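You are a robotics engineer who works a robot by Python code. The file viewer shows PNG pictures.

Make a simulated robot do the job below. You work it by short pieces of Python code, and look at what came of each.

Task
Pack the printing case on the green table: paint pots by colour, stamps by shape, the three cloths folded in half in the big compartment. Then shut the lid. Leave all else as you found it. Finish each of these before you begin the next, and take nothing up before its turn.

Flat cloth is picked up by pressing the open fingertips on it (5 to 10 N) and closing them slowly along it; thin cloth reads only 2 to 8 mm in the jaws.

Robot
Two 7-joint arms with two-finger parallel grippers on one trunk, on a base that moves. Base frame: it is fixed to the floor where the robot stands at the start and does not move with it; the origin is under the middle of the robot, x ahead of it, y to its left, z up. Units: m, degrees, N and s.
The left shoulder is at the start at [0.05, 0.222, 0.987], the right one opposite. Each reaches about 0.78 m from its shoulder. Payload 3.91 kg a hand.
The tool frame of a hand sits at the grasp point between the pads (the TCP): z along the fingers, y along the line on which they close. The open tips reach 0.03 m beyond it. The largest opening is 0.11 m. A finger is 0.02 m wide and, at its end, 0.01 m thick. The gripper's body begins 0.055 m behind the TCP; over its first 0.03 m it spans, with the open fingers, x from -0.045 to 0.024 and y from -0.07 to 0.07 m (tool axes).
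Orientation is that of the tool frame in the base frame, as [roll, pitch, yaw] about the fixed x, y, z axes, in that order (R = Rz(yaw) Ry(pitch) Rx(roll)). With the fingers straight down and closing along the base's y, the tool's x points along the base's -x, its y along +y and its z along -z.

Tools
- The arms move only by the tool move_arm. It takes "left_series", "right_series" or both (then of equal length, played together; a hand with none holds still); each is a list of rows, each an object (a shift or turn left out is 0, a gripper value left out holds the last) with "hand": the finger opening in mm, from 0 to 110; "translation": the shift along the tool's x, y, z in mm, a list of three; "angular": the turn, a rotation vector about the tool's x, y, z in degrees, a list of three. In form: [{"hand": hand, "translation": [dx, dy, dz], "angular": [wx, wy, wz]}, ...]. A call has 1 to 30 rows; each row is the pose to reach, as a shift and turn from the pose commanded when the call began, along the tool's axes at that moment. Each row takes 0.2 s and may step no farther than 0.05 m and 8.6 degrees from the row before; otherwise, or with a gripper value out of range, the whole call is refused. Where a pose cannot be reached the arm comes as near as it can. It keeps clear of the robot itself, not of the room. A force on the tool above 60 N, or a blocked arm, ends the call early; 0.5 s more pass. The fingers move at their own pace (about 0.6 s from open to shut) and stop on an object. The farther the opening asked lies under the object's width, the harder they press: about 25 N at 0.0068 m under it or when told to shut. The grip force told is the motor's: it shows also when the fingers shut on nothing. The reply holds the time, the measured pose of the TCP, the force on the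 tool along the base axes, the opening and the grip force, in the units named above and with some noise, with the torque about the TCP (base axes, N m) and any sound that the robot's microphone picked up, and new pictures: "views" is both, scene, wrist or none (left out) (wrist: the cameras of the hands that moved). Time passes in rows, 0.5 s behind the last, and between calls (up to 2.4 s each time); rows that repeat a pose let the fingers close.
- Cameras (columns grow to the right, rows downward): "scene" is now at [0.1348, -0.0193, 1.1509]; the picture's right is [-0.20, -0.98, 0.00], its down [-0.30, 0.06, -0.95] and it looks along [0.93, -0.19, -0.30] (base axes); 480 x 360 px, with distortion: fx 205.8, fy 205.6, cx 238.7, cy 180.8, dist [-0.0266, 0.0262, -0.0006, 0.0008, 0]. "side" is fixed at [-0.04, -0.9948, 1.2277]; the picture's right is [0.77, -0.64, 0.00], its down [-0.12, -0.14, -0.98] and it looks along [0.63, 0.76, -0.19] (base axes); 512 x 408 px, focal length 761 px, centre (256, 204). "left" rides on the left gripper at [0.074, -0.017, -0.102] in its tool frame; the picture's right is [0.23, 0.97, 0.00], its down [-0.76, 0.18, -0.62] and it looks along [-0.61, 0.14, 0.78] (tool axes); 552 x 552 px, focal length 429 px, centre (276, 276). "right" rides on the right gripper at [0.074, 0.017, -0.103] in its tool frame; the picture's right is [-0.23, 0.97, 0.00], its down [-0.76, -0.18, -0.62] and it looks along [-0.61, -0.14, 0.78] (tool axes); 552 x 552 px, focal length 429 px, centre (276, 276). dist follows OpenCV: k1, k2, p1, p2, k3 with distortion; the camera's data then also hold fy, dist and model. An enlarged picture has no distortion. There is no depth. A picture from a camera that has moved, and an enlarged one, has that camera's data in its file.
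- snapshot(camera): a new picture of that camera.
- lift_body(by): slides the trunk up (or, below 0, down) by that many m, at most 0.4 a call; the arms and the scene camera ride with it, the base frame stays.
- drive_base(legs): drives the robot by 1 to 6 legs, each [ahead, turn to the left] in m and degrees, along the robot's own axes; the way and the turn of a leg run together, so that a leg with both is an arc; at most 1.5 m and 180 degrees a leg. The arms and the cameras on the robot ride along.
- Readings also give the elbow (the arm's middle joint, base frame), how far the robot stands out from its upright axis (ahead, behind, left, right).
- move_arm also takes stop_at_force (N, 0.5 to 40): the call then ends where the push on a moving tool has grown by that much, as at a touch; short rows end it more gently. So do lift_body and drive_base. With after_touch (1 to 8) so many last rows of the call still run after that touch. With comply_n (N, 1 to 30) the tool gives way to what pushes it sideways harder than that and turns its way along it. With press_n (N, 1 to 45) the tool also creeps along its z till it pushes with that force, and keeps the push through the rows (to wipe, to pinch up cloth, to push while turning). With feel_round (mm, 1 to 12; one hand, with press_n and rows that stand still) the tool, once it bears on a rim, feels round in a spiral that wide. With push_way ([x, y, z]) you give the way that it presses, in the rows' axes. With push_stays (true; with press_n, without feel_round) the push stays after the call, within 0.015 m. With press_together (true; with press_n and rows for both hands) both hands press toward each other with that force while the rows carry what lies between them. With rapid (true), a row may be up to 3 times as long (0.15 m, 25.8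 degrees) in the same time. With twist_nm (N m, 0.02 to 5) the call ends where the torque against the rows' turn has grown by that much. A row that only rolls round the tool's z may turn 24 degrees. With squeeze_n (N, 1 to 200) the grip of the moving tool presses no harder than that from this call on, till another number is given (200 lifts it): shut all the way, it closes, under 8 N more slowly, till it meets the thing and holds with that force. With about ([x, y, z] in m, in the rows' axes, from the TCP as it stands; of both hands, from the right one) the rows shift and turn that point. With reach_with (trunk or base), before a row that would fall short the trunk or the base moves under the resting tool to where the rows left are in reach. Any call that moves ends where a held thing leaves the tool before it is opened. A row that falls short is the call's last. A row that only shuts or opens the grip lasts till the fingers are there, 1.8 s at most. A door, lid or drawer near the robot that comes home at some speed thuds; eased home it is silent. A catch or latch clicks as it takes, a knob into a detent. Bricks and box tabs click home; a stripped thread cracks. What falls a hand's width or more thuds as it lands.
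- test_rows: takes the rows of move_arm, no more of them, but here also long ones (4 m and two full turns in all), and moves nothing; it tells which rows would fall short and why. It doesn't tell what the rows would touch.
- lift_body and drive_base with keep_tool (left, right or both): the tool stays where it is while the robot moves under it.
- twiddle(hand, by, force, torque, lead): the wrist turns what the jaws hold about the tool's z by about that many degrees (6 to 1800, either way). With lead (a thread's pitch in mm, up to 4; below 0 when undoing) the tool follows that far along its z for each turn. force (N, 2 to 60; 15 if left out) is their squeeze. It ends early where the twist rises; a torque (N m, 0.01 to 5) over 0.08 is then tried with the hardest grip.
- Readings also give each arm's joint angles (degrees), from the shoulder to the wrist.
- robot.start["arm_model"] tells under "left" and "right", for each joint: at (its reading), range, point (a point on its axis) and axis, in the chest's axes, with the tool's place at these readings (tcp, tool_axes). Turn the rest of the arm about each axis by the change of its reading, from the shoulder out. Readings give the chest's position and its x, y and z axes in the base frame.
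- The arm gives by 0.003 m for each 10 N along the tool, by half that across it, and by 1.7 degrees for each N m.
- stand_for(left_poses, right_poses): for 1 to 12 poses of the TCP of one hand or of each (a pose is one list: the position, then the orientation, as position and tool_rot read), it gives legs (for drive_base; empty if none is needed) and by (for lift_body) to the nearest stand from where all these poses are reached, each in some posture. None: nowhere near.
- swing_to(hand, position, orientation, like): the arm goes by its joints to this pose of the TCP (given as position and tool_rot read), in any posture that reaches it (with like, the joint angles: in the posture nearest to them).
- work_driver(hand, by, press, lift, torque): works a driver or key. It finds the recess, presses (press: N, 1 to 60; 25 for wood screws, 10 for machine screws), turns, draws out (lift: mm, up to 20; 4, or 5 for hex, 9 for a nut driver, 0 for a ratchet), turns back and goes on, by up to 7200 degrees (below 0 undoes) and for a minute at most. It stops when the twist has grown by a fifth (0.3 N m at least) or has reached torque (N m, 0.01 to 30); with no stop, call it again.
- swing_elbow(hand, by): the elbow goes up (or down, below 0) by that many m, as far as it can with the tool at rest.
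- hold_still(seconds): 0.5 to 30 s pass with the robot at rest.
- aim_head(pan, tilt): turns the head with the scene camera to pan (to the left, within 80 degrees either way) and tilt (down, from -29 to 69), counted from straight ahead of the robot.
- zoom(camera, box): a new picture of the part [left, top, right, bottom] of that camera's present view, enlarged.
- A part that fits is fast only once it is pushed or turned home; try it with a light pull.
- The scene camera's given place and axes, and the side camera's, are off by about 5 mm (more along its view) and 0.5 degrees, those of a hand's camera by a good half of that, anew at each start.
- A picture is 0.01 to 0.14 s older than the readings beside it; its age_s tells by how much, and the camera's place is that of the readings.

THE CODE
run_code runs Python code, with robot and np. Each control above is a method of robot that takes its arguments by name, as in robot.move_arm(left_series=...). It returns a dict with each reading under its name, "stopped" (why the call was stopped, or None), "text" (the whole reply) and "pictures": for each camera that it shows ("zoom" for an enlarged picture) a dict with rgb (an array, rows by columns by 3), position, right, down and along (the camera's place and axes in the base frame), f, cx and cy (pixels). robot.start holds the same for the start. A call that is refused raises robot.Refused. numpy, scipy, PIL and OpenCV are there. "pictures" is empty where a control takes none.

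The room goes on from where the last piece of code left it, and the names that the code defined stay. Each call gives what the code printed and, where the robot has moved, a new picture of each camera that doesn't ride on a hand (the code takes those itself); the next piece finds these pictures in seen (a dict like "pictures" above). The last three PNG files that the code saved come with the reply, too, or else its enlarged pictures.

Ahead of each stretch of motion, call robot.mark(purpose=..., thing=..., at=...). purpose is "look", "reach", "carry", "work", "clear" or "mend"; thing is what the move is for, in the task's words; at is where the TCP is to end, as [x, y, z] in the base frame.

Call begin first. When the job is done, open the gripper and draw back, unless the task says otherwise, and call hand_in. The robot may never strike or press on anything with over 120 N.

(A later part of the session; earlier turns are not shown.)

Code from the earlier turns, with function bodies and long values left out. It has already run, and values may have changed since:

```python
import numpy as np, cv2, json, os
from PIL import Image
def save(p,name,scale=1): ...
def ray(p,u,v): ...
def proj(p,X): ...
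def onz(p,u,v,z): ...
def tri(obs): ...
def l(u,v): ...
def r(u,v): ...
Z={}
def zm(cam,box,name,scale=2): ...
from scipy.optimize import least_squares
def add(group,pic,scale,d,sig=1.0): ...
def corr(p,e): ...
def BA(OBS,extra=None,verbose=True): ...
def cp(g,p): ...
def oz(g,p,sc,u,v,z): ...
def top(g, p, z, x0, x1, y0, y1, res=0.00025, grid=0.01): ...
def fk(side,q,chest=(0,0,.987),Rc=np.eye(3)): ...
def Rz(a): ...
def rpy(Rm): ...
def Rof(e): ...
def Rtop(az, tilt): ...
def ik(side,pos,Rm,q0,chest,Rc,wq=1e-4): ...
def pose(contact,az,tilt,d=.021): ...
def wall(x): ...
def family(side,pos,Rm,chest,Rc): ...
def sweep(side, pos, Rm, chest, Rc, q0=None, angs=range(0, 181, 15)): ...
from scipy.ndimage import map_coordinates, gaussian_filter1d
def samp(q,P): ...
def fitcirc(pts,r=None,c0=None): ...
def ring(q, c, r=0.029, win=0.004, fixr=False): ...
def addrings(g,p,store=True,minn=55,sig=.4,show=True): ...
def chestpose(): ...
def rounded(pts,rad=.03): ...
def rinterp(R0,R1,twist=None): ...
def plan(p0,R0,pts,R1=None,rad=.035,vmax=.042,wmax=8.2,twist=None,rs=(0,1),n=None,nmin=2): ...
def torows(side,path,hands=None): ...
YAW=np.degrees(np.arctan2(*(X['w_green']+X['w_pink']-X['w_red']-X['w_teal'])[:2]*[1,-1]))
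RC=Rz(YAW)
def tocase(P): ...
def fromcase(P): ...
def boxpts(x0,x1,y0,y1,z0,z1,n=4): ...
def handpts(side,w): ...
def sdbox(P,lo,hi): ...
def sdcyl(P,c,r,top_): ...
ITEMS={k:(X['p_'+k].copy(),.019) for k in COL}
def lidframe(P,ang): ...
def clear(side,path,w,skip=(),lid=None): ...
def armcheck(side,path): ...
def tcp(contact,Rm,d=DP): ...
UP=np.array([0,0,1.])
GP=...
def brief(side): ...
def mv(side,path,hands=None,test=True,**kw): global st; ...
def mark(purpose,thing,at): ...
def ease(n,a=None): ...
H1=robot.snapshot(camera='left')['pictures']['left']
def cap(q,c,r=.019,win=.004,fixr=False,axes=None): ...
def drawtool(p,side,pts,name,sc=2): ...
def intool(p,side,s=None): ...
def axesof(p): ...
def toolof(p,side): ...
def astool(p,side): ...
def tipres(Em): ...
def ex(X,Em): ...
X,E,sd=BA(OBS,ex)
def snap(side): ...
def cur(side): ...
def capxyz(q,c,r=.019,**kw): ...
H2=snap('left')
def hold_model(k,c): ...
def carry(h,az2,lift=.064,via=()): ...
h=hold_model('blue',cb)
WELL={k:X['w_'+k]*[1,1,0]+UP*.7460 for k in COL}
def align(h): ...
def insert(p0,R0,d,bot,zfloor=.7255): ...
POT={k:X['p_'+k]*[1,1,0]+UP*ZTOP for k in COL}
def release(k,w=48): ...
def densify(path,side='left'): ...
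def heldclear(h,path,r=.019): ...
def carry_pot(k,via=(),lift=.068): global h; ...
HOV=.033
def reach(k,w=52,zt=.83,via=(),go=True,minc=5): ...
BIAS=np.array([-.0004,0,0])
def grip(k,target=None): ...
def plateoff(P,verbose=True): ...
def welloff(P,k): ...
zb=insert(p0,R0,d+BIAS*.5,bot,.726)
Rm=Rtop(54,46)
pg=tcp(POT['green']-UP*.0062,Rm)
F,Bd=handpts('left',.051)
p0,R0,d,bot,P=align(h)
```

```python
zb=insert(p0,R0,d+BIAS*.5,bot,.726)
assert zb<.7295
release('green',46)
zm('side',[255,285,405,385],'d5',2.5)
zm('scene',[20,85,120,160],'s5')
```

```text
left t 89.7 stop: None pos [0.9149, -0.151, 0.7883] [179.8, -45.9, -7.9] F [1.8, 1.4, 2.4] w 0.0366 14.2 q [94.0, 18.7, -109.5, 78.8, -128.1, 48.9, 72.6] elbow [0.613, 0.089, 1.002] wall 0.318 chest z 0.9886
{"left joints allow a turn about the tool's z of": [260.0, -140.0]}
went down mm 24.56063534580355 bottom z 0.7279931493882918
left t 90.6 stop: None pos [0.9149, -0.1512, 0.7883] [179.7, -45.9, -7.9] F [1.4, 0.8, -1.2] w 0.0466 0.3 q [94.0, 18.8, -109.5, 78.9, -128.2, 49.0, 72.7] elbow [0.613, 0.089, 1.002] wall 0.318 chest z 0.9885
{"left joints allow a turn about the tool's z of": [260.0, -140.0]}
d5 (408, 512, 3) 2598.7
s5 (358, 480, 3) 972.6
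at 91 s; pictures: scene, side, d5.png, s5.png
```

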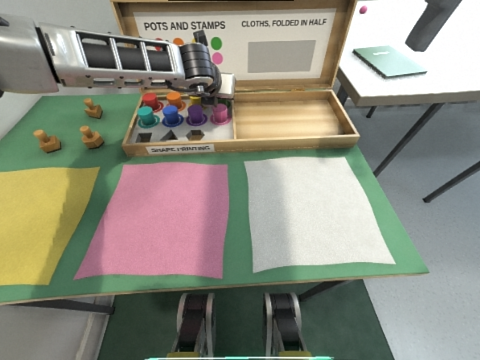

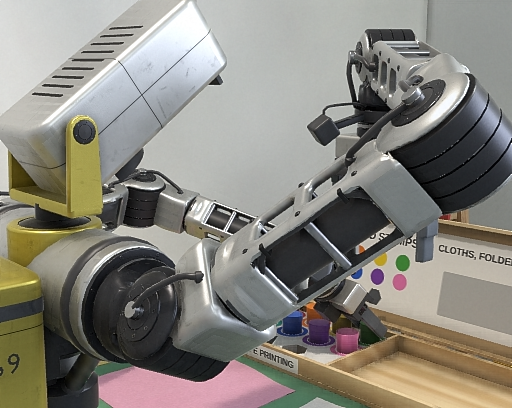

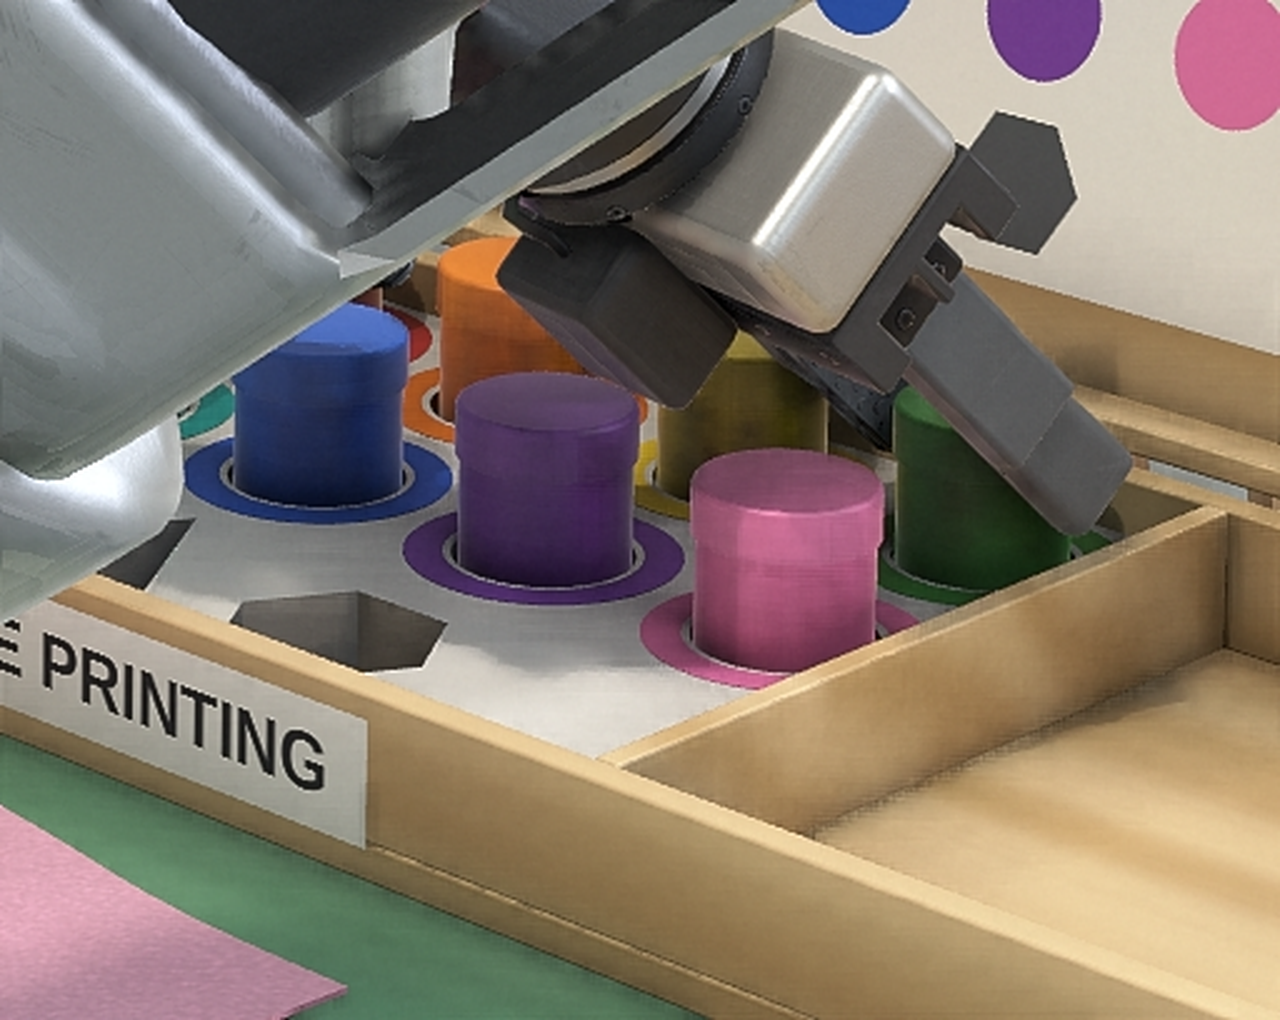

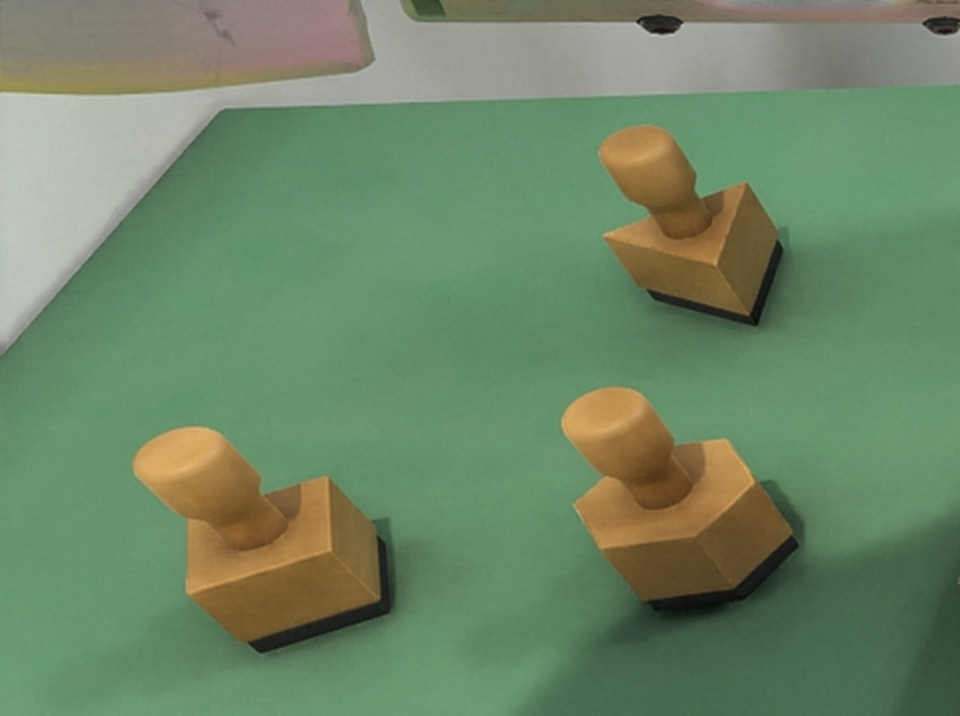

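```python
xh=RC[:,0]
HOLE={'sq':WELL['teal']-.064*xh,'tri':WELL['blue']-.064*xh,'hex':WELL['purple']-.064*xh}
for k,pre in(('sq','h_sq'),('tri','h_tr'),('hex','h_hx')):print(k,HOLE[k],[ (n,np.round(np.linalg.norm((v-HOLE[k])[:2])*1000,1),np.round(np.degrees(np.arctan2(*(v-HOLE[k])[1::-1])),1)) for n,v in X.items() if n.startswith(pre)])
NS={'sq':4,'tri':3,'hex':6};RS={'sq':.0226,'tri':.0240,'hex':.0225};HY={'sq':YAW+45,'tri':YAW,'hex':YAW+30}
STP={'sq':np.r_[X['k_sq'][:2],74.7],'tri':np.r_[X['k_tri'][:2],102.],'hex':np.r_[X['k_hex'][:2],43.]}
def poly(k,x,z,r=None):
    a=np.radians(x[2]+np.arange(NS[k])*360/NS[k]);r=RS[k] if r is None else r
    return np.stack([x[0]+r*np.cos(a),x[1]+r*np.sin(a),np.full(len(a),z)],1)
def fitstamp(q,k,x0,dz=0,wins=(14,6,4),fitr=False,sig=lambda I:I[...,0]-I[...,1],draw=None):
    x=np.r_[x0[:3],RS[k]];im=q['rgb'].astype(float);G=sig(im)
    def verts(x):return proj(q,np.vstack([poly(k,x,.743+dz,x[3]),poly(k,x,.725+dz,x[3])]))
    for win in wins:
        V=verts(x);hull=cv2.convexHull(V.astype(np.float32),returnPoints=False).ravel();cen=V.mean(0);obs=[]
        for i,j in zip(hull,np.roll(hull,-1)):
            e=V[j]-V[i];ln=np.linalg.norm(e)
            if ln<10:continue
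            n=np.array([e[1],-e[0]])/ln;n*=np.sign(n@(V[i]-cen));s_=np.arange(-win,win,.25)
            for t in np.arange(3,ln-3,2.)/ln:
                pp=V[i]+e*t+s_[:,None]*n-.5;pr=map_coordinates(G,[pp[:,1],pp[:,0]],order=1,mode='nearest')
                g=-gaussian_filter1d(pr,3,order=1);m=g.argmax()
                if 4<m<len(s_)-5 and pr[max(m-10,0)]>8 and pr[min(m+10,len(s_)-1)]<-4:obs.append((i,j,pp[m]+.5))
        I_=np.array([o[0] for o in obs]);J_=np.array([o[1] for o in obs]);Pp=np.array([o[2] for o in obs])
        def res(y):
            V=verts(y);e=V[J_]-V[I_];d=Pp-V[I_]
            return np.r_[(e[:,0]*d[:,1]-e[:,1]*d[:,0])/np.linalg.norm(e,axis=1),(y[3]-RS[k])*(100 if fitr else 1e5)]
        s=least_squares(res,x,loss='cauchy',f_scale=.7,x_scale=[.001,.001,1,.001]);x=s.x
    if draw is not None:
        for pp in Pp:cv2.circle(draw,tuple(int(a*2) for a in pp),1,(0,0,255),-1)
        for z in(.743,.725):cv2.polylines(draw,[(proj(q,poly(k,x,z+dz,x[3]))*2).astype(np.int32)],True,(255,0,0),1)
    return x,len(Pp),float(np.median(abs(s.fun)))
for nm,g,p,ks in(('s5','scene',Z['s5'],NS),('H1','left',H1,['tri']),('H2','left',H2,['tri']),('l_pots','left',Z['l_pots'],['sq','hex'])):
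    dr=cv2.resize(p['rgb'],None,fx=2,fy=2,interpolation=cv2.INTER_CUBIC)
    for k in ks:print(nm,k,fitstamp(cp(g,p),k,STP[k],fitr=True,draw=dr))
    if nm!='H2':Image.fromarray(dr).save(nm+'.png')
```

```text
sq [0.7895 0.0259 0.746 ] [('h_sq_fl', np.float64(24.8), np.float64(49.4)), ('h_sq_fr', np.float64(24.5), np.float64(-41.1)), ('h_sq_nl', np.float64(24.8), np.float64(138.4)), ('h_sq_nr', np.float64(24.6), np.float64(-130.6))]
tri [ 0.7942 -0.0379  0.746 ] [('h_tr_f', np.float64(26.5), np.float64(4.1)), ('h_tr_l', np.float64(26.8), np.float64(124.3)), ('h_tr_r', np.float64(26.7), np.float64(-115.0))]
hex [ 0.7989 -0.1017  0.746 ] [('h_hx_l', np.float64(24.1), np.float64(95.4)), ('h_hx_fl', np.float64(24.1), np.float64(34.3)), ('h_hx_fr', np.float64(24.5), np.float64(-26.5)), ('h_hx_r', np.float64(23.8), np.float64(-83.9))]
s5 sq (array([ 0.7776,  0.2647, 75.6884,  0.0232]), 78, 0.08345625994008105)
s5 tri (array([  0.9116,   0.2104, 100.5254,   0.0247]), 73, 0.2621831608601141)
s5 hex (array([ 0.7944,  0.1651, 42.1321,  0.0232]), 72, 0.026266463668755582)
H1 tri (array([  0.9096,   0.2081, 100.9856,   0.0252]), 113, 0.07226117760083736)
H2 tri (array([  0.9094,   0.2085, 101.1607,   0.025 ]), 150, 0.2324342351410673)
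l_pots sq (array([ 0.7768,  0.2628, 75.2688,  0.0233]), 70, 0.012275042714140852)
l_pots hex (array([ 0.7933,  0.1634, 42.0292,  0.0233]), 84, 0.01759155789889692)
at 91 s; pictures: s5.png, H1.png, l_pots.png
```

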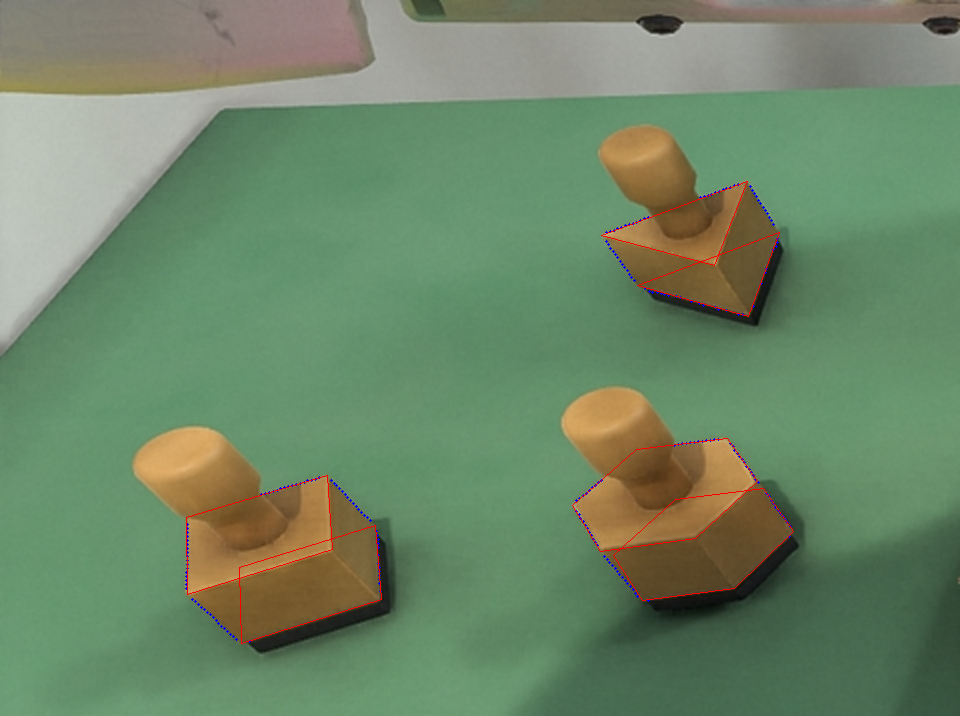

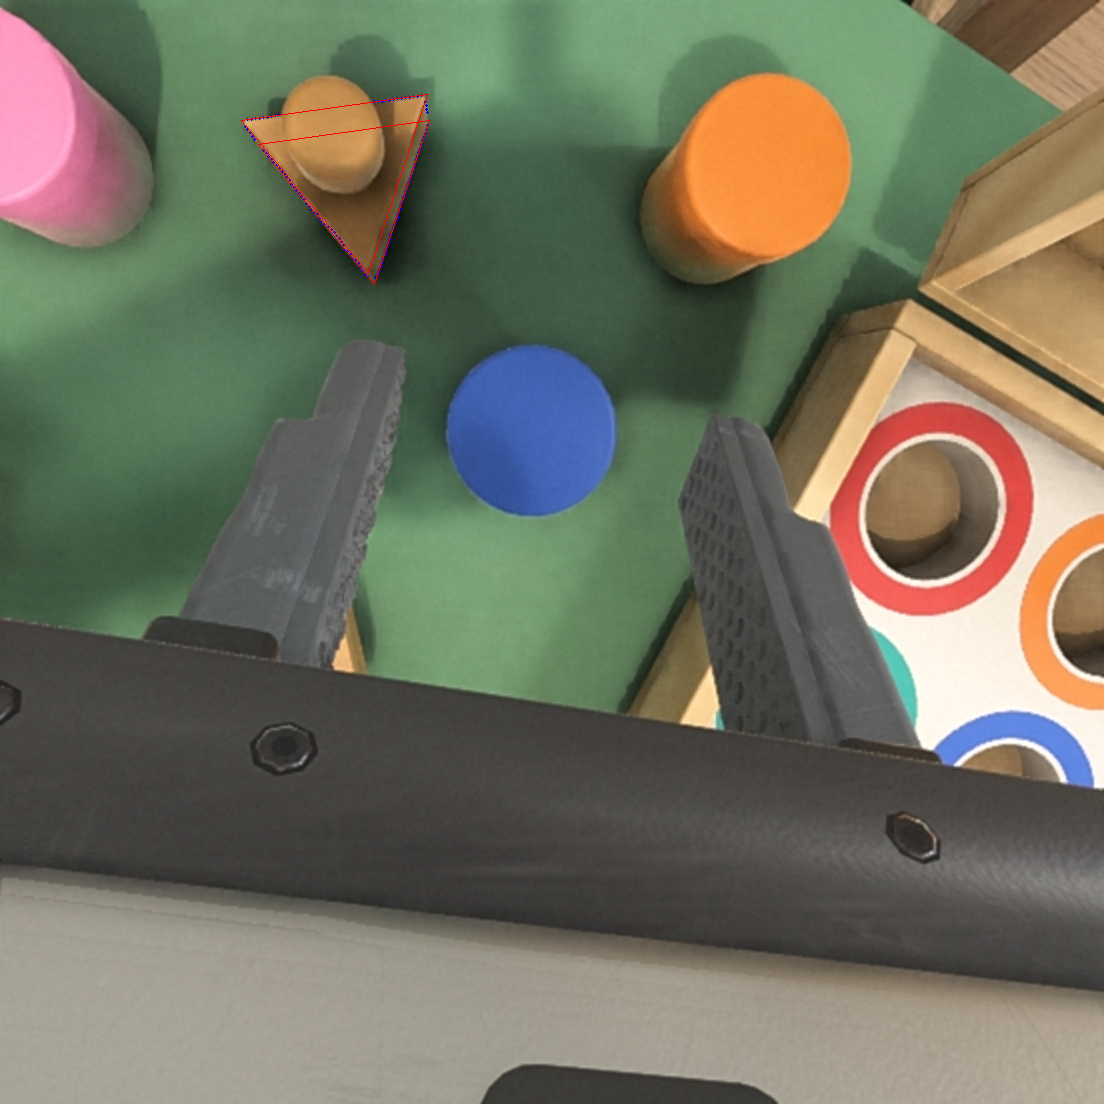

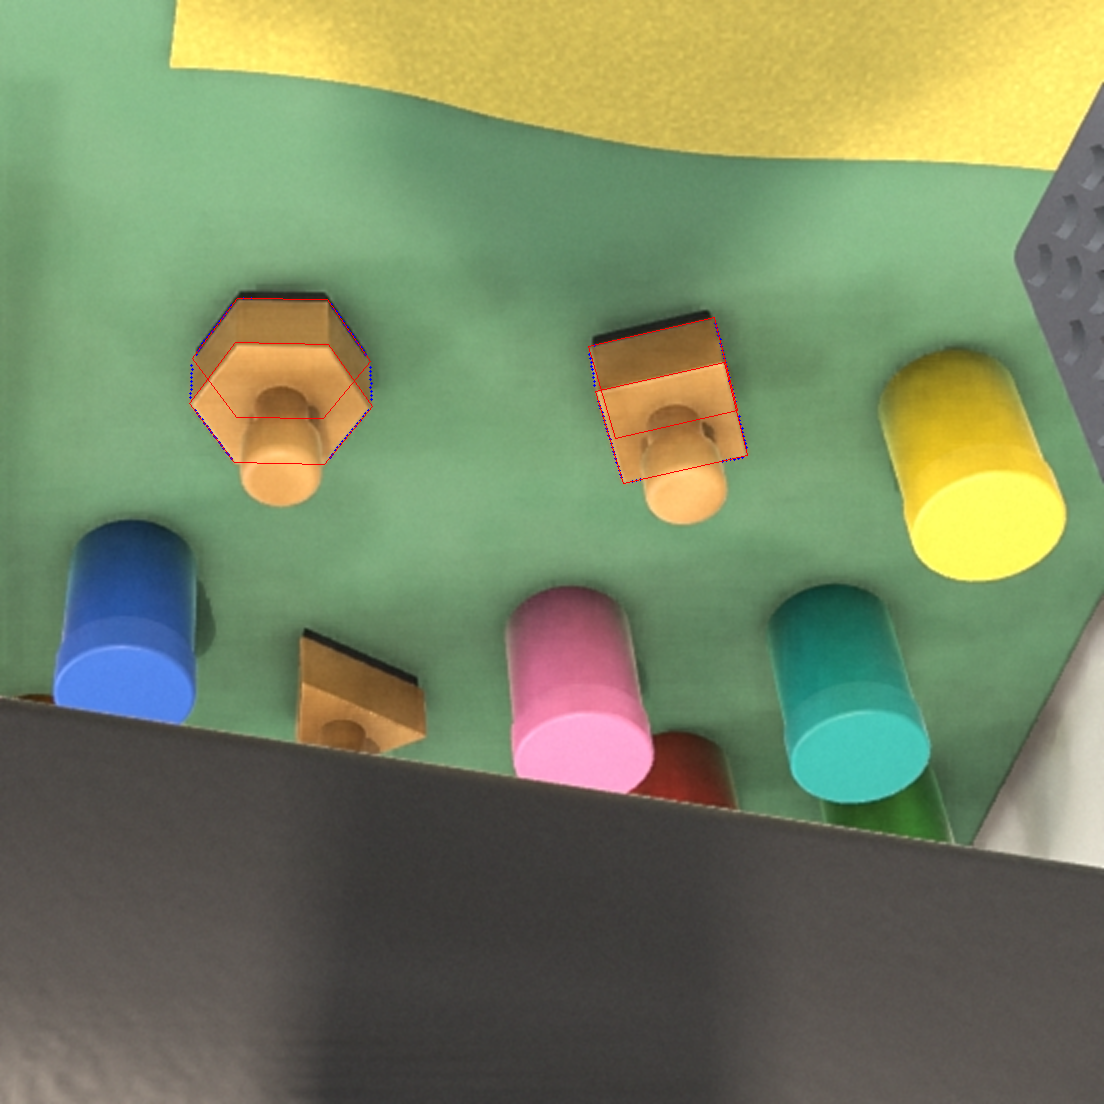

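```python
RS={'sq':.023,'tri':.0247,'hex':.023}
STP={'sq':np.array([.7755,.2622,75.4]),'tri':np.array([.9095,.2083,101.1]),'hex':np.array([.7925,.163,42.1])}
NAME={'sq':'square stamp','tri':'triangle stamp','hex':'hexagon stamp'}
# the small box under the gripper, from the side zoom
p0,R0=cur('left');q=cp('side',Z['d5'])
for uv,y in(((680,408),.02),((737,330),.02),((588,302),.02),((497,275),-.02)):
    o,dv=ray(q,uv[0]/2.5,uv[1]/2.5);o=R0.T@(o-p0);dv=R0.T@dv;print(o+dv*(y-o[1])/dv[1])
hp0=handpts
def handpts(side,w):
    F,Bd=hp0(side,w);return F,np.vstack([Bd,boxpts(-.068,-.03,-.025,.025,-.125,-.08,3)])
GS={'hex':(15,28),'sq':(48,24),'tri':(0,30)}
def reach_s(k,w=40,zt=.828,via=(),go=True):
    az,tl=GS[k];Rm=Rtop(az,tl);pg=tcp(np.r_[STP[k][:2],.7645],Rm,.022);p0,R0=cur('left')
    path=plan(p0,R0,[[p0[0],p0[1],zt]]+[[v[0],v[1],zt] for v in via]+[[pg[0],pg[1],zt],pg],Rm,rad=.02,rs=(.12,.85),vmax=.04)
    path=path[:-1]+[((path[-2][0]+3*pg)/4,Rm),(pg,Rm)] if np.linalg.norm(path[-2][0]-pg)>.012 else path
    dn=densify(path);c1=clear('left',dn[4:],w/1000);print(len(path),armcheck('left',path),c1)
    if not go:return
    assert c1[0][1]>=5
    mark('reach',NAME[k],pg)
    mv('left',path,[None]*3+[w]*(len(path)-3))
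    P=snap('left');dr=cv2.resize(P['rgb'],None,fx=2,fy=2,interpolation=cv2.INTER_CUBIC)
    f=fitstamp(cp('left',P),k,STP[k],fitr=True,draw=dr);Image.fromarray(dr).save('a.png');print(f)
    p1,R1=toolof(P,'left');STP[k]=f[0][:3];print('knob in tool',R1.T@(np.r_[STP[k][:2],.7645]-p1)*1000)
reach_s('hex')
```

```text
[-0.044   0.02   -0.0668]
[-0.0249  0.02   -0.0664]
[-0.0415  0.02   -0.1009]
[-0.0413 -0.02   -0.0904]
13 wrist max 0.476, worst elbow-wall 0.117 [('fing-hex_b', 8, 34), ('fing-hex', 9, 30), ('fing-green', 11, 0), ('fing-yellow', 16, 0)]
left t 93.6 stop: None pos [0.7811, 0.1627, 0.7828] [-179.6, -27.7, 15.2] F [1.2, 0.8, 1.4] w 0.0406 0.0 q [103.4, 67.7, -113.7, 103.5, -111.4, 61.2, 57.1] elbow [0.45, 0.276, 1.011] wall 0.119 chest z 0.9884
{"left joints allow a turn about the tool's z of": [230.0, -110.0]}
(array([ 0.7925,  0.163 , 41.8956,  0.0232]), 150, 0.2443417040140565)
knob in tool [ 1.7223  0.3419 21.6413]
at 94 s; pictures: scene, side, a.png
```

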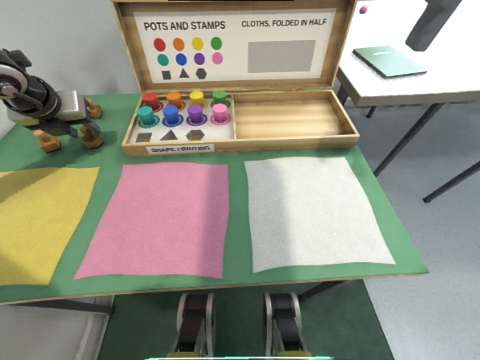

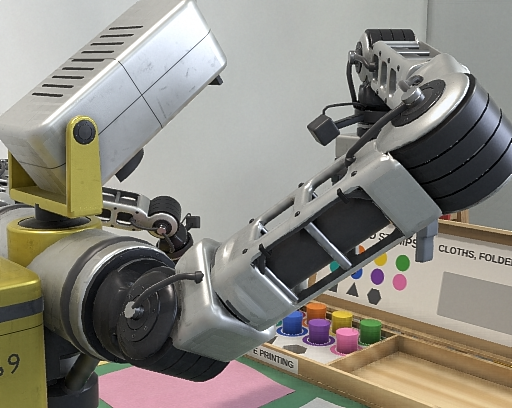

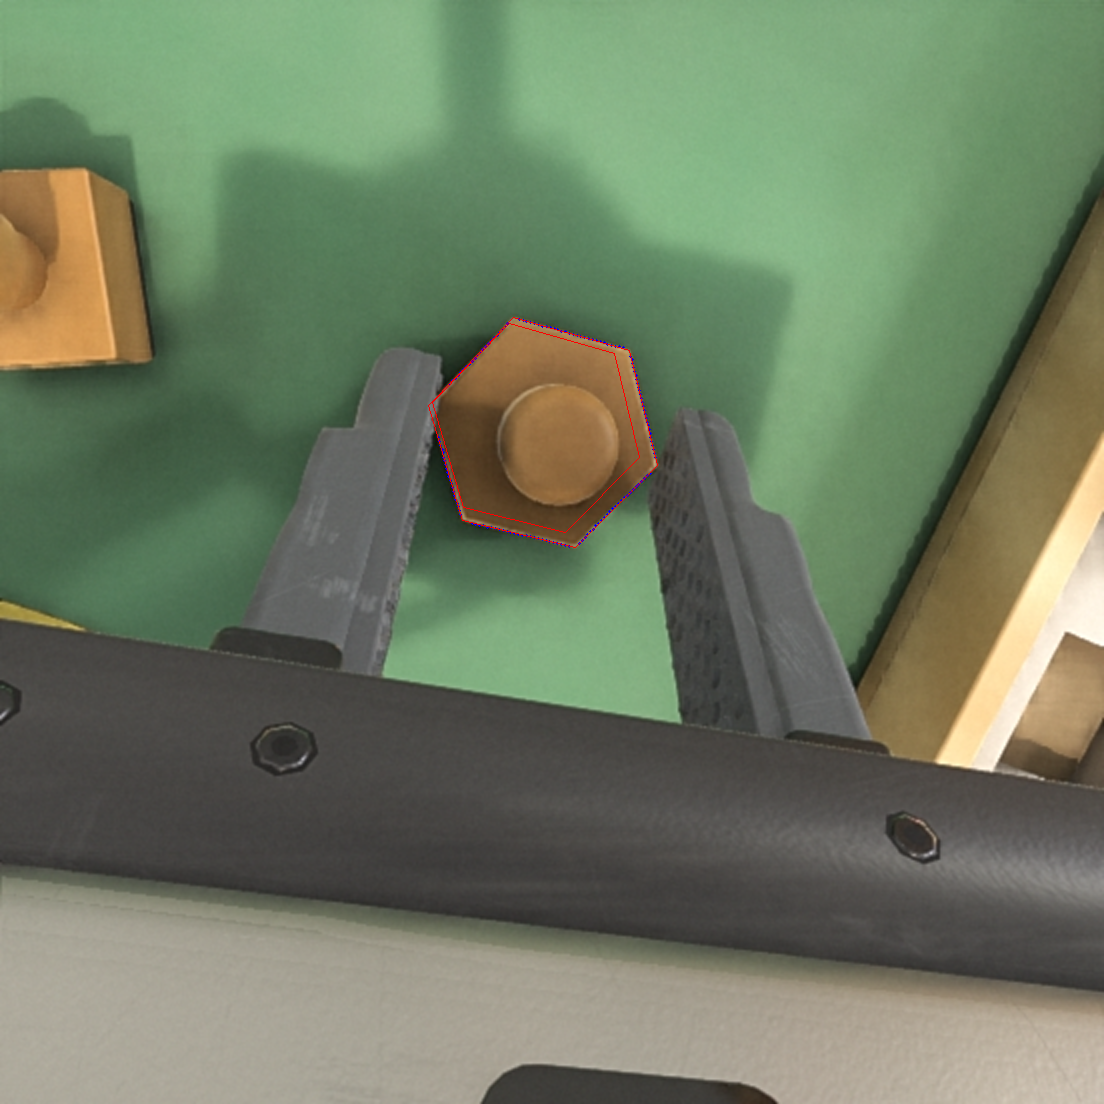

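```python
handpts=hp0
RS['hex']=.0232
def grip_s(k):
    global h
    p0,R0=cur('left');pg=tcp(np.r_[STP[k][:2],.7645],R0,.022);e=R0.T@(pg-p0)
    if abs(e[0])>.003 or abs(e[1])>.0013 or abs(e[2])>.0028:mv('left',[(pg,R0),(pg,R0)],[None,0],squeeze_n=20,test=False)
    else:mv('left',[(p0,R0)],0,squeeze_n=20,test=False)
    P=snap('left');q=cp('left',P);p0,R0=toolof(P,'left')
    dr=cv2.resize(P['rgb'],None,fx=2,fy=2,interpolation=cv2.INTER_CUBIC)
    f=fitstamp(q,k,STP[k],draw=dr);Image.fromarray(dr).save('b.png');x=f[0]
    kn=cap(q,np.r_[x[:2],.7685],.010,win=.002);print('gripped',f,'before',STP[k],'knob',kn)
    h=dict(k=k,top=R0.T@(np.r_[x[:2],.770]-p0),ax=R0.T@UP,R=R0,az=np.degrees(np.arctan2(R0[1,2],R0[0,2])),yaw=x[2],kn=R0.T@(kn[0]-p0))
def wrap(a,m):return (a+m/2)%m-m/2
def carry_s(k,lift=.072,via=()):
    p0,R0=cur('left');rot=wrap(HY[k]-h['yaw'],360/NS[k]);R2=Rz(rot)@h['R']
    pe=(HOLE[k]+[-.0008,-.0001,0])*[1,1,0]+UP*(.770+HOV)-R2@h['top'];z=p0[2]+lift
    path=plan(p0,R0,[p0+UP*lift]+[[v[0],v[1],z] for v in via]+[[pe[0],pe[1],z],pe],R2,rad=.022,rs=(.15,.85),vmax=.036)
    dn=densify(path);c1=clear('left',dn,.02,(k,k+'_b'));c2=heldclear(h,dn,RS[k]*.95);print('rot',rot,len(path),armcheck('left',path),c1,c2)
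    assert c1[0][1]>=7 and c2[0][1]>=4
    mark('carry',NAME[k],pe-UP*(HOV-.007));mv('left',path)
def align_s(k):
    P=snap('left');q=cp('left',P);p0,R0=toolof(P,'left');c=p0+R0@h['top'];ax=R0@h['ax']
    M=R0@h['R'].T;yaw=h['yaw']+np.degrees(np.arctan2(M[1,0],M[0,0]));body=c-ax*.027
    dr=cv2.resize(P['rgb'],None,fx=2,fy=2,interpolation=cv2.INTER_CUBIC)
    kn=cap(q,p0+R0@h['kn'],.010,win=.002);print('knob slip',(kn[0]-p0-R0@h['kn'])*1000,kn[2])
    try:
        f=fitstamp(q,k,np.r_[body[:2],yaw],dz=body[2]-.743,wins=(5,3),sig=lambda I:(I[...,0]-I[...,2])/(I[...,0]+5)*100-27,draw=dr)
        print('body slip',(f[0][:2]-body[:2])*1000,f[0][2]-yaw,f[1:])
    except Exception as e_:print('no fit',e_)
    off=plateoff(P);bot=c-ax*.05;d=(HOLE[k]+off-bot)*[1,1,0];dy=wrap(HY[k]-yaw,360/NS[k])
    cv2.polylines(dr,[(proj(q,poly(k,np.r_[(HOLE[k]+off)[:2],HY[k]],.746+off[2],{'sq':.0247,'tri':.0267,'hex':.0242}[k]))*2).astype(np.int32)],True,(0,200,0),1)
    Image.fromarray(dr).save('a.png');print('bottom z %.4f'%bot[2],'axis',ax,'corr',d[:2]*1000,'dyaw',dy)
    return p0,R0,d,bot,dy
grip_s('hex');carry_s('hex',lift=.06,via=[(.772,.03)])
p0,R0,d,bot,dy=align_s('hex')
```

```text
left t 94.6 stop: None pos [0.7811, 0.1625, 0.7829] [-179.6, -27.7, 15.1] F [0.9, 0.2, 0.6] w 0.0185 18.9 q [103.4, 67.7, -113.7, 103.6, -111.4, 61.2, 57.1] elbow [0.45, 0.276, 1.011] wall 0.119 chest z 0.9884
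{"left joints allow a turn about the tool's z of": [230.0, -110.0]}
gripped (array([ 0.7924,  0.1632, 41.9778,  0.0234]), 81, 0.004437384736899343) before [ 0.7925  0.163  41.8956] knob (array([0.7923, 0.1638, 0.7685]), np.float64(0.010192418793981273), 59, 0.10206407475894536)
rot -7.793735809665655 12 wrist max 0.392, worst elbow-wall 0.116 [('fing-table', 35, 0), ('fing-case', 35, 35), ('fing-purple', 39, 35), ('fing-pink', 53, 35)] [('held-case', 8, 34), ('held-purple', 24, 32), ('held-blue', 27, 24)]
left t 97.5 stop: None pos [0.7864, -0.1017, 0.8149] [-179.4, -27.7, 7.3] F [0.6, 1.9, -1.3] w 0.0185 18.0 q [104.4, 29.8, -108.7, 104.4, -109.0, 72.5, 85.5] elbow [0.585, 0.142, 1.049] wall 0.263 chest z 0.9884
{"left joints allow a turn about the tool's z of": [260.0, -90.0]}
knob slip [ 0.0337  0.1221 -0.    ] 57
body slip [0.1273 0.383 ] 0.6435587436750723 (78, 0.2736386553604229)
plate off mm [-0.8582 -0.4968  0.2626] inliers 292 of 295
bottom z 0.7519 axis [ 0.0004 -0.0018  1.    ] corr [0.4385 0.2525] dyaw -0.07657066829581538
at 97 s; pictures: scene, side, b.png, a.png
```

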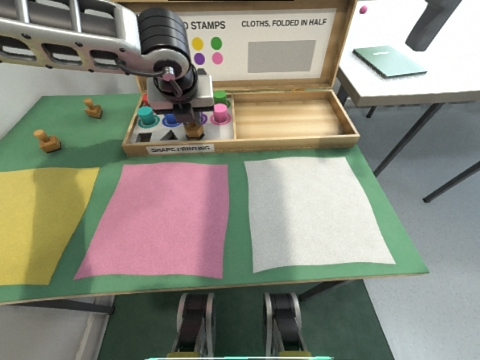

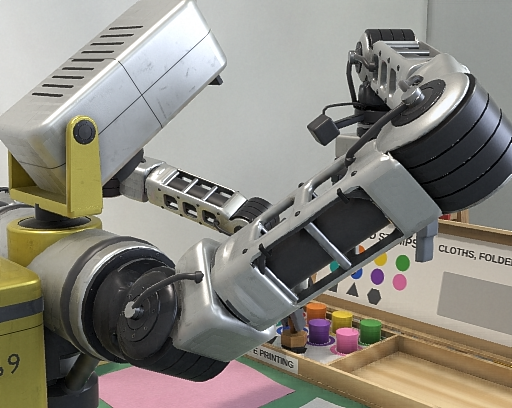

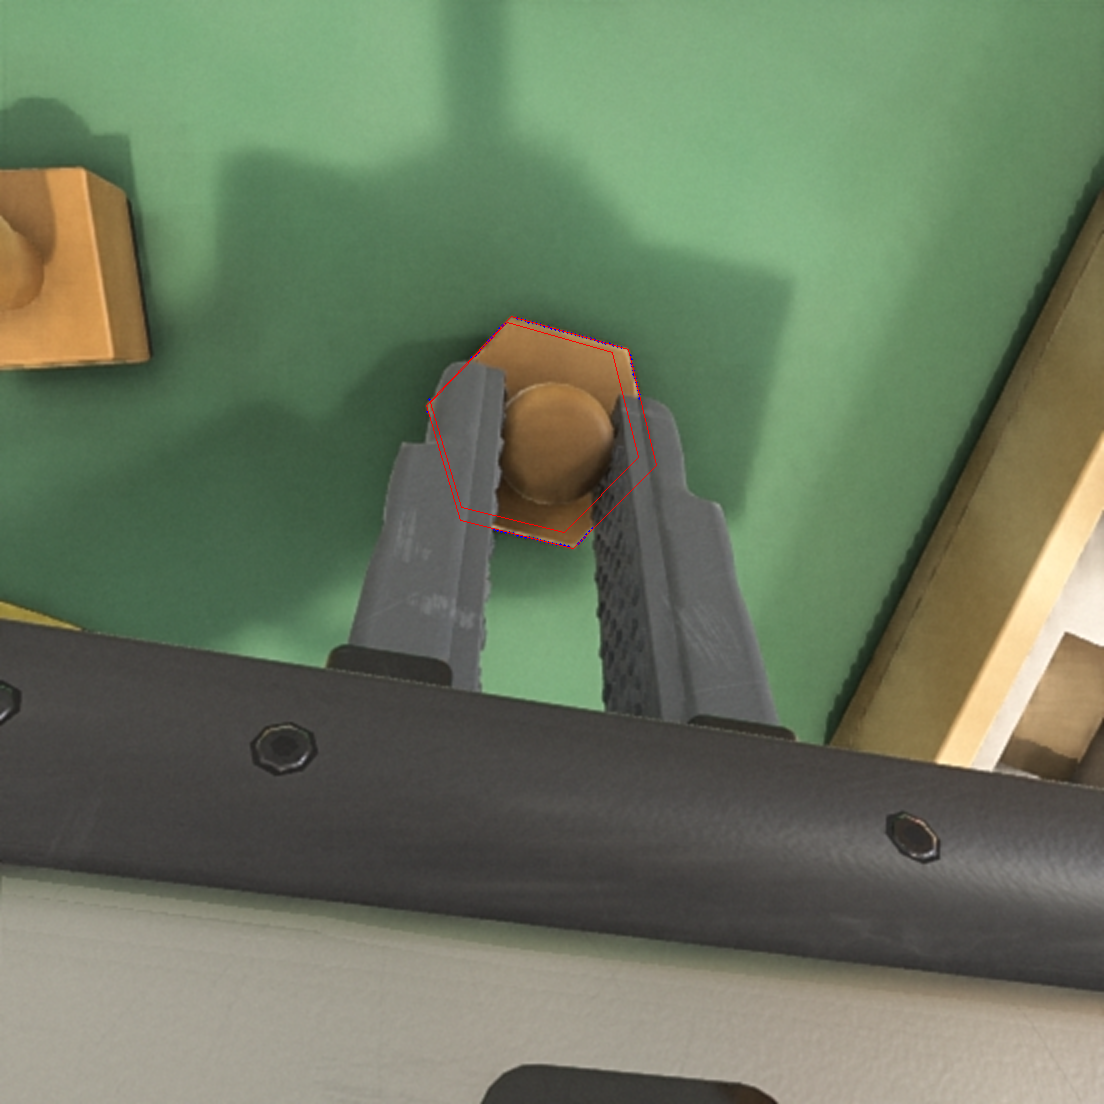

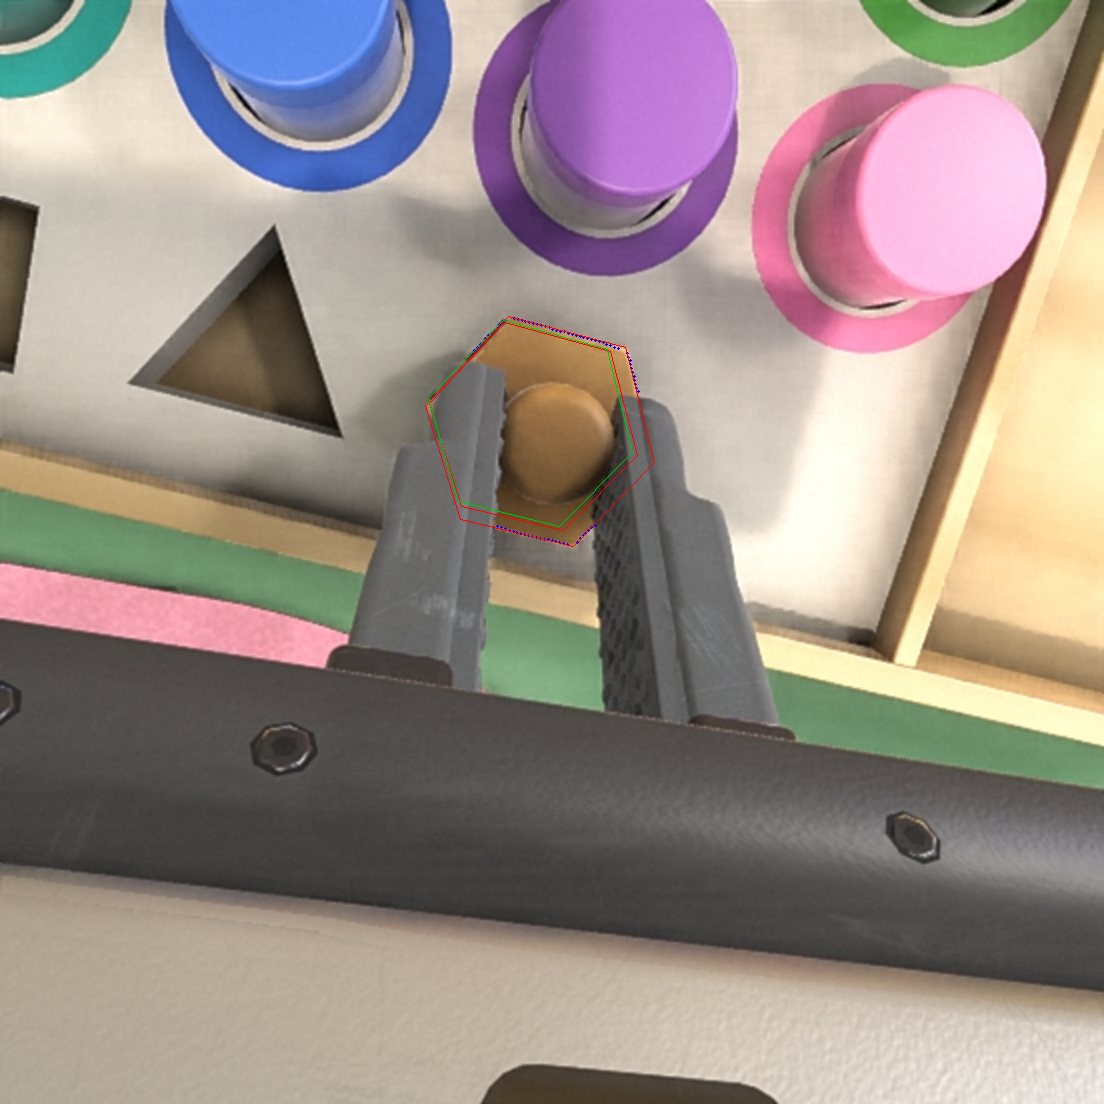

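```python
zb=insert(p0,R0,d+[-.0003,-.0002,0],bot,.726)
assert zb<.7295
def release_s(k,w=36):
    ITEMS[k]=(HOLE[k]*[1,1,0]+UP*.778,.010);ITEMS[k+'_b']=(HOLE[k]*[1,1,0]+UP*.750,.024)
    p0,R0=cur('left');mark('clear',NAME[k],p0+UP*.03);mv('left',[(p0,R0)],w,test=False)
release_s('hex')
GS['tri']=(2,28);reach_s('tri',zt=.832)
```

```text
left t 99.0 stop: None pos [0.7865, -0.1018, 0.7904] [-179.5, -28.0, 7.4] F [-1.0, 1.6, 3.8] w 0.0185 18.5 q [101.6, 29.4, -110.0, 104.2, -112.7, 70.8, 87.4] elbow [0.589, 0.14, 1.036] wall 0.265 chest z 0.9885
{"left joints allow a turn about the tool's z of": [260.0, -90.0]}
went down mm 24.491452283163074 bottom z 0.7273770797935708
left t 99.9 stop: None pos [0.7864, -0.1019, 0.7902] [-179.4, -28.0, 7.3] F [-0.2, 2.1, -0.5] w 0.0364 0.1 q [101.6, 29.4, -110.0, 104.3, -112.7, 70.9, 87.5] elbow [0.589, 0.141, 1.036] wall 0.264 chest z 0.9884
{"left joints allow a turn about the tool's z of": [260.0, -90.0]}
13 wrist max 0.524, worst elbow-wall 0.164 [('fing-tri_b', 8, 34), ('fing-tri', 9, 33), ('fing-hex', 13, 0), ('fing-teal', 24, 13)]
left t 102.9 stop: None pos [0.8993, 0.2108, 0.7801] [-179.9, -27.9, 1.9] F [-0.4, 0.0, 0.5] w 0.0404 0.0 q [93.2, 50.6, -104.9, 60.8, -87.9, 52.8, 12.3] elbow [0.526, 0.227, 0.994] wall 0.174 chest z 0.9882
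{"left joints allow a turn about the tool's z of": [180.0, -160.0]}
(array([  0.9088,   0.2084, 101.0858,   0.0252]), 135, 0.2513065364089555)
knob in tool [ 1.311   0.3466 18.3545]
at 103 s; pictures: scene, side, a.png
```

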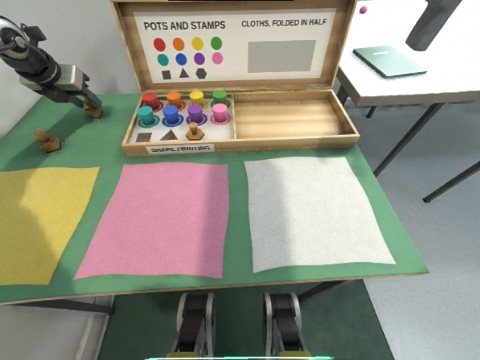

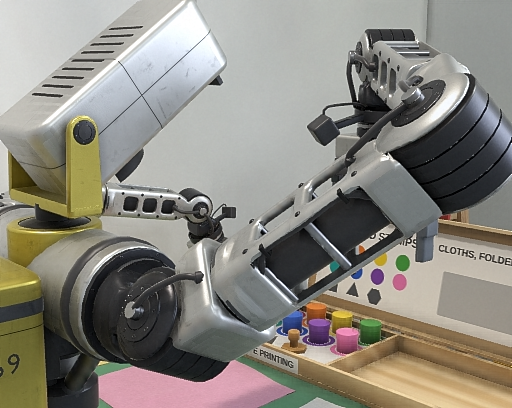

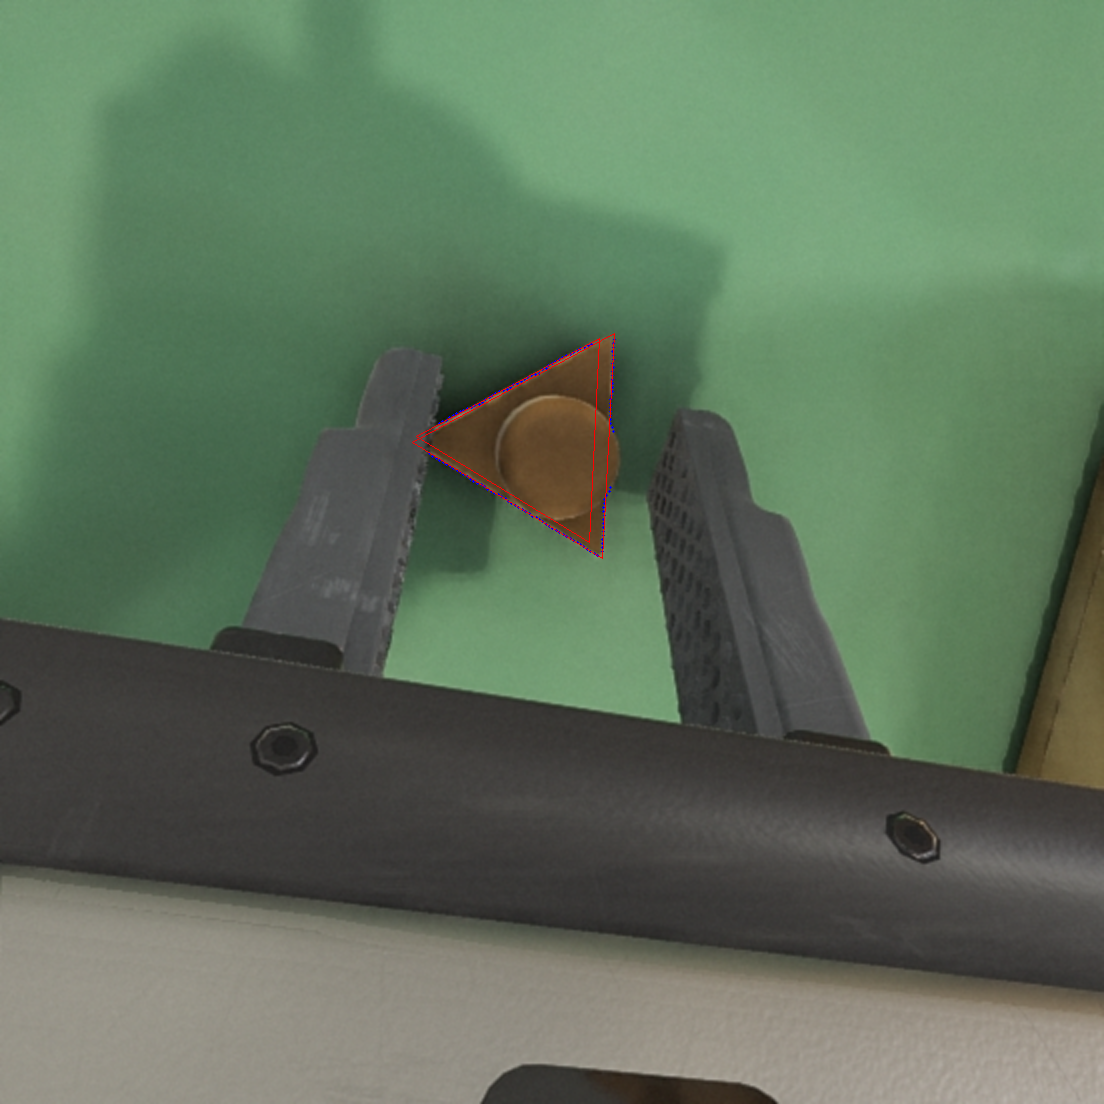

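```python
RS['tri']=.025
grip_s('tri');carry_s('tri',lift=.07,via=[(.80,.07)])
p0,R0,d,bot,dy=align_s('tri')
```

```text
left t 104.0 stop: None pos [0.8994, 0.2107, 0.7848] [-179.9, -27.9, 1.9] F [2.7, 2.4, -1.1] w 0.0186 19.3 q [93.7, 50.7, -104.8, 61.0, -88.0, 53.3, 12.4] elbow [0.526, 0.228, 0.996] wall 0.173 chest z 0.9881
{"left joints allow a turn about the tool's z of": [180.0, -160.0]}
gripped (array([  0.909 ,   0.2087, 100.861 ,   0.025 ]), 76, 0.010226415386374203) before [  0.9088   0.2084 101.0858] knob (array([0.9093, 0.2091, 0.7685]), np.float64(0.010044794091683216), 44, 0.33176214215276545)
rot 23.3230684503567 13 wrist max 0.523, worst elbow-wall 0.153 [('fing-case', 34, 38), ('fing-blue', 34, 38), ('fing-hex', 35, 38), ('fing-table', 37, 0)] [('held-case', 7, 38), ('held-teal', 15, 26), ('held-hex_b', 17, 38)]
left t 107.0 stop: None pos [0.7845, -0.0404, 0.8171] [-179.7, -27.6, 25.0] F [0.9, -0.6, -0.8] w 0.0186 18.7 q [105.4, 35.5, -109.8, 105.3, -108.7, 78.5, 96.5] elbow [0.57, 0.168, 1.049] wall 0.236 chest z 0.9886
{"left joints allow a turn about the tool's z of": [270.0, -80.0]}
knob slip [ 0.0265 -0.2015  0.    ] 48
body slip [0.2649 0.7356] -0.6569210784484198 (80, 0.3998734524834402)
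plate off mm [-0.2911 -0.4013  0.0841] inliers 350 of 359
bottom z 0.7524 axis [ 0.0079 -0.0004  1.    ] corr [0.8018 0.1846] dyaw 0.1022432838154117
at 107 s; pictures: scene, side, b.png, a.png
```

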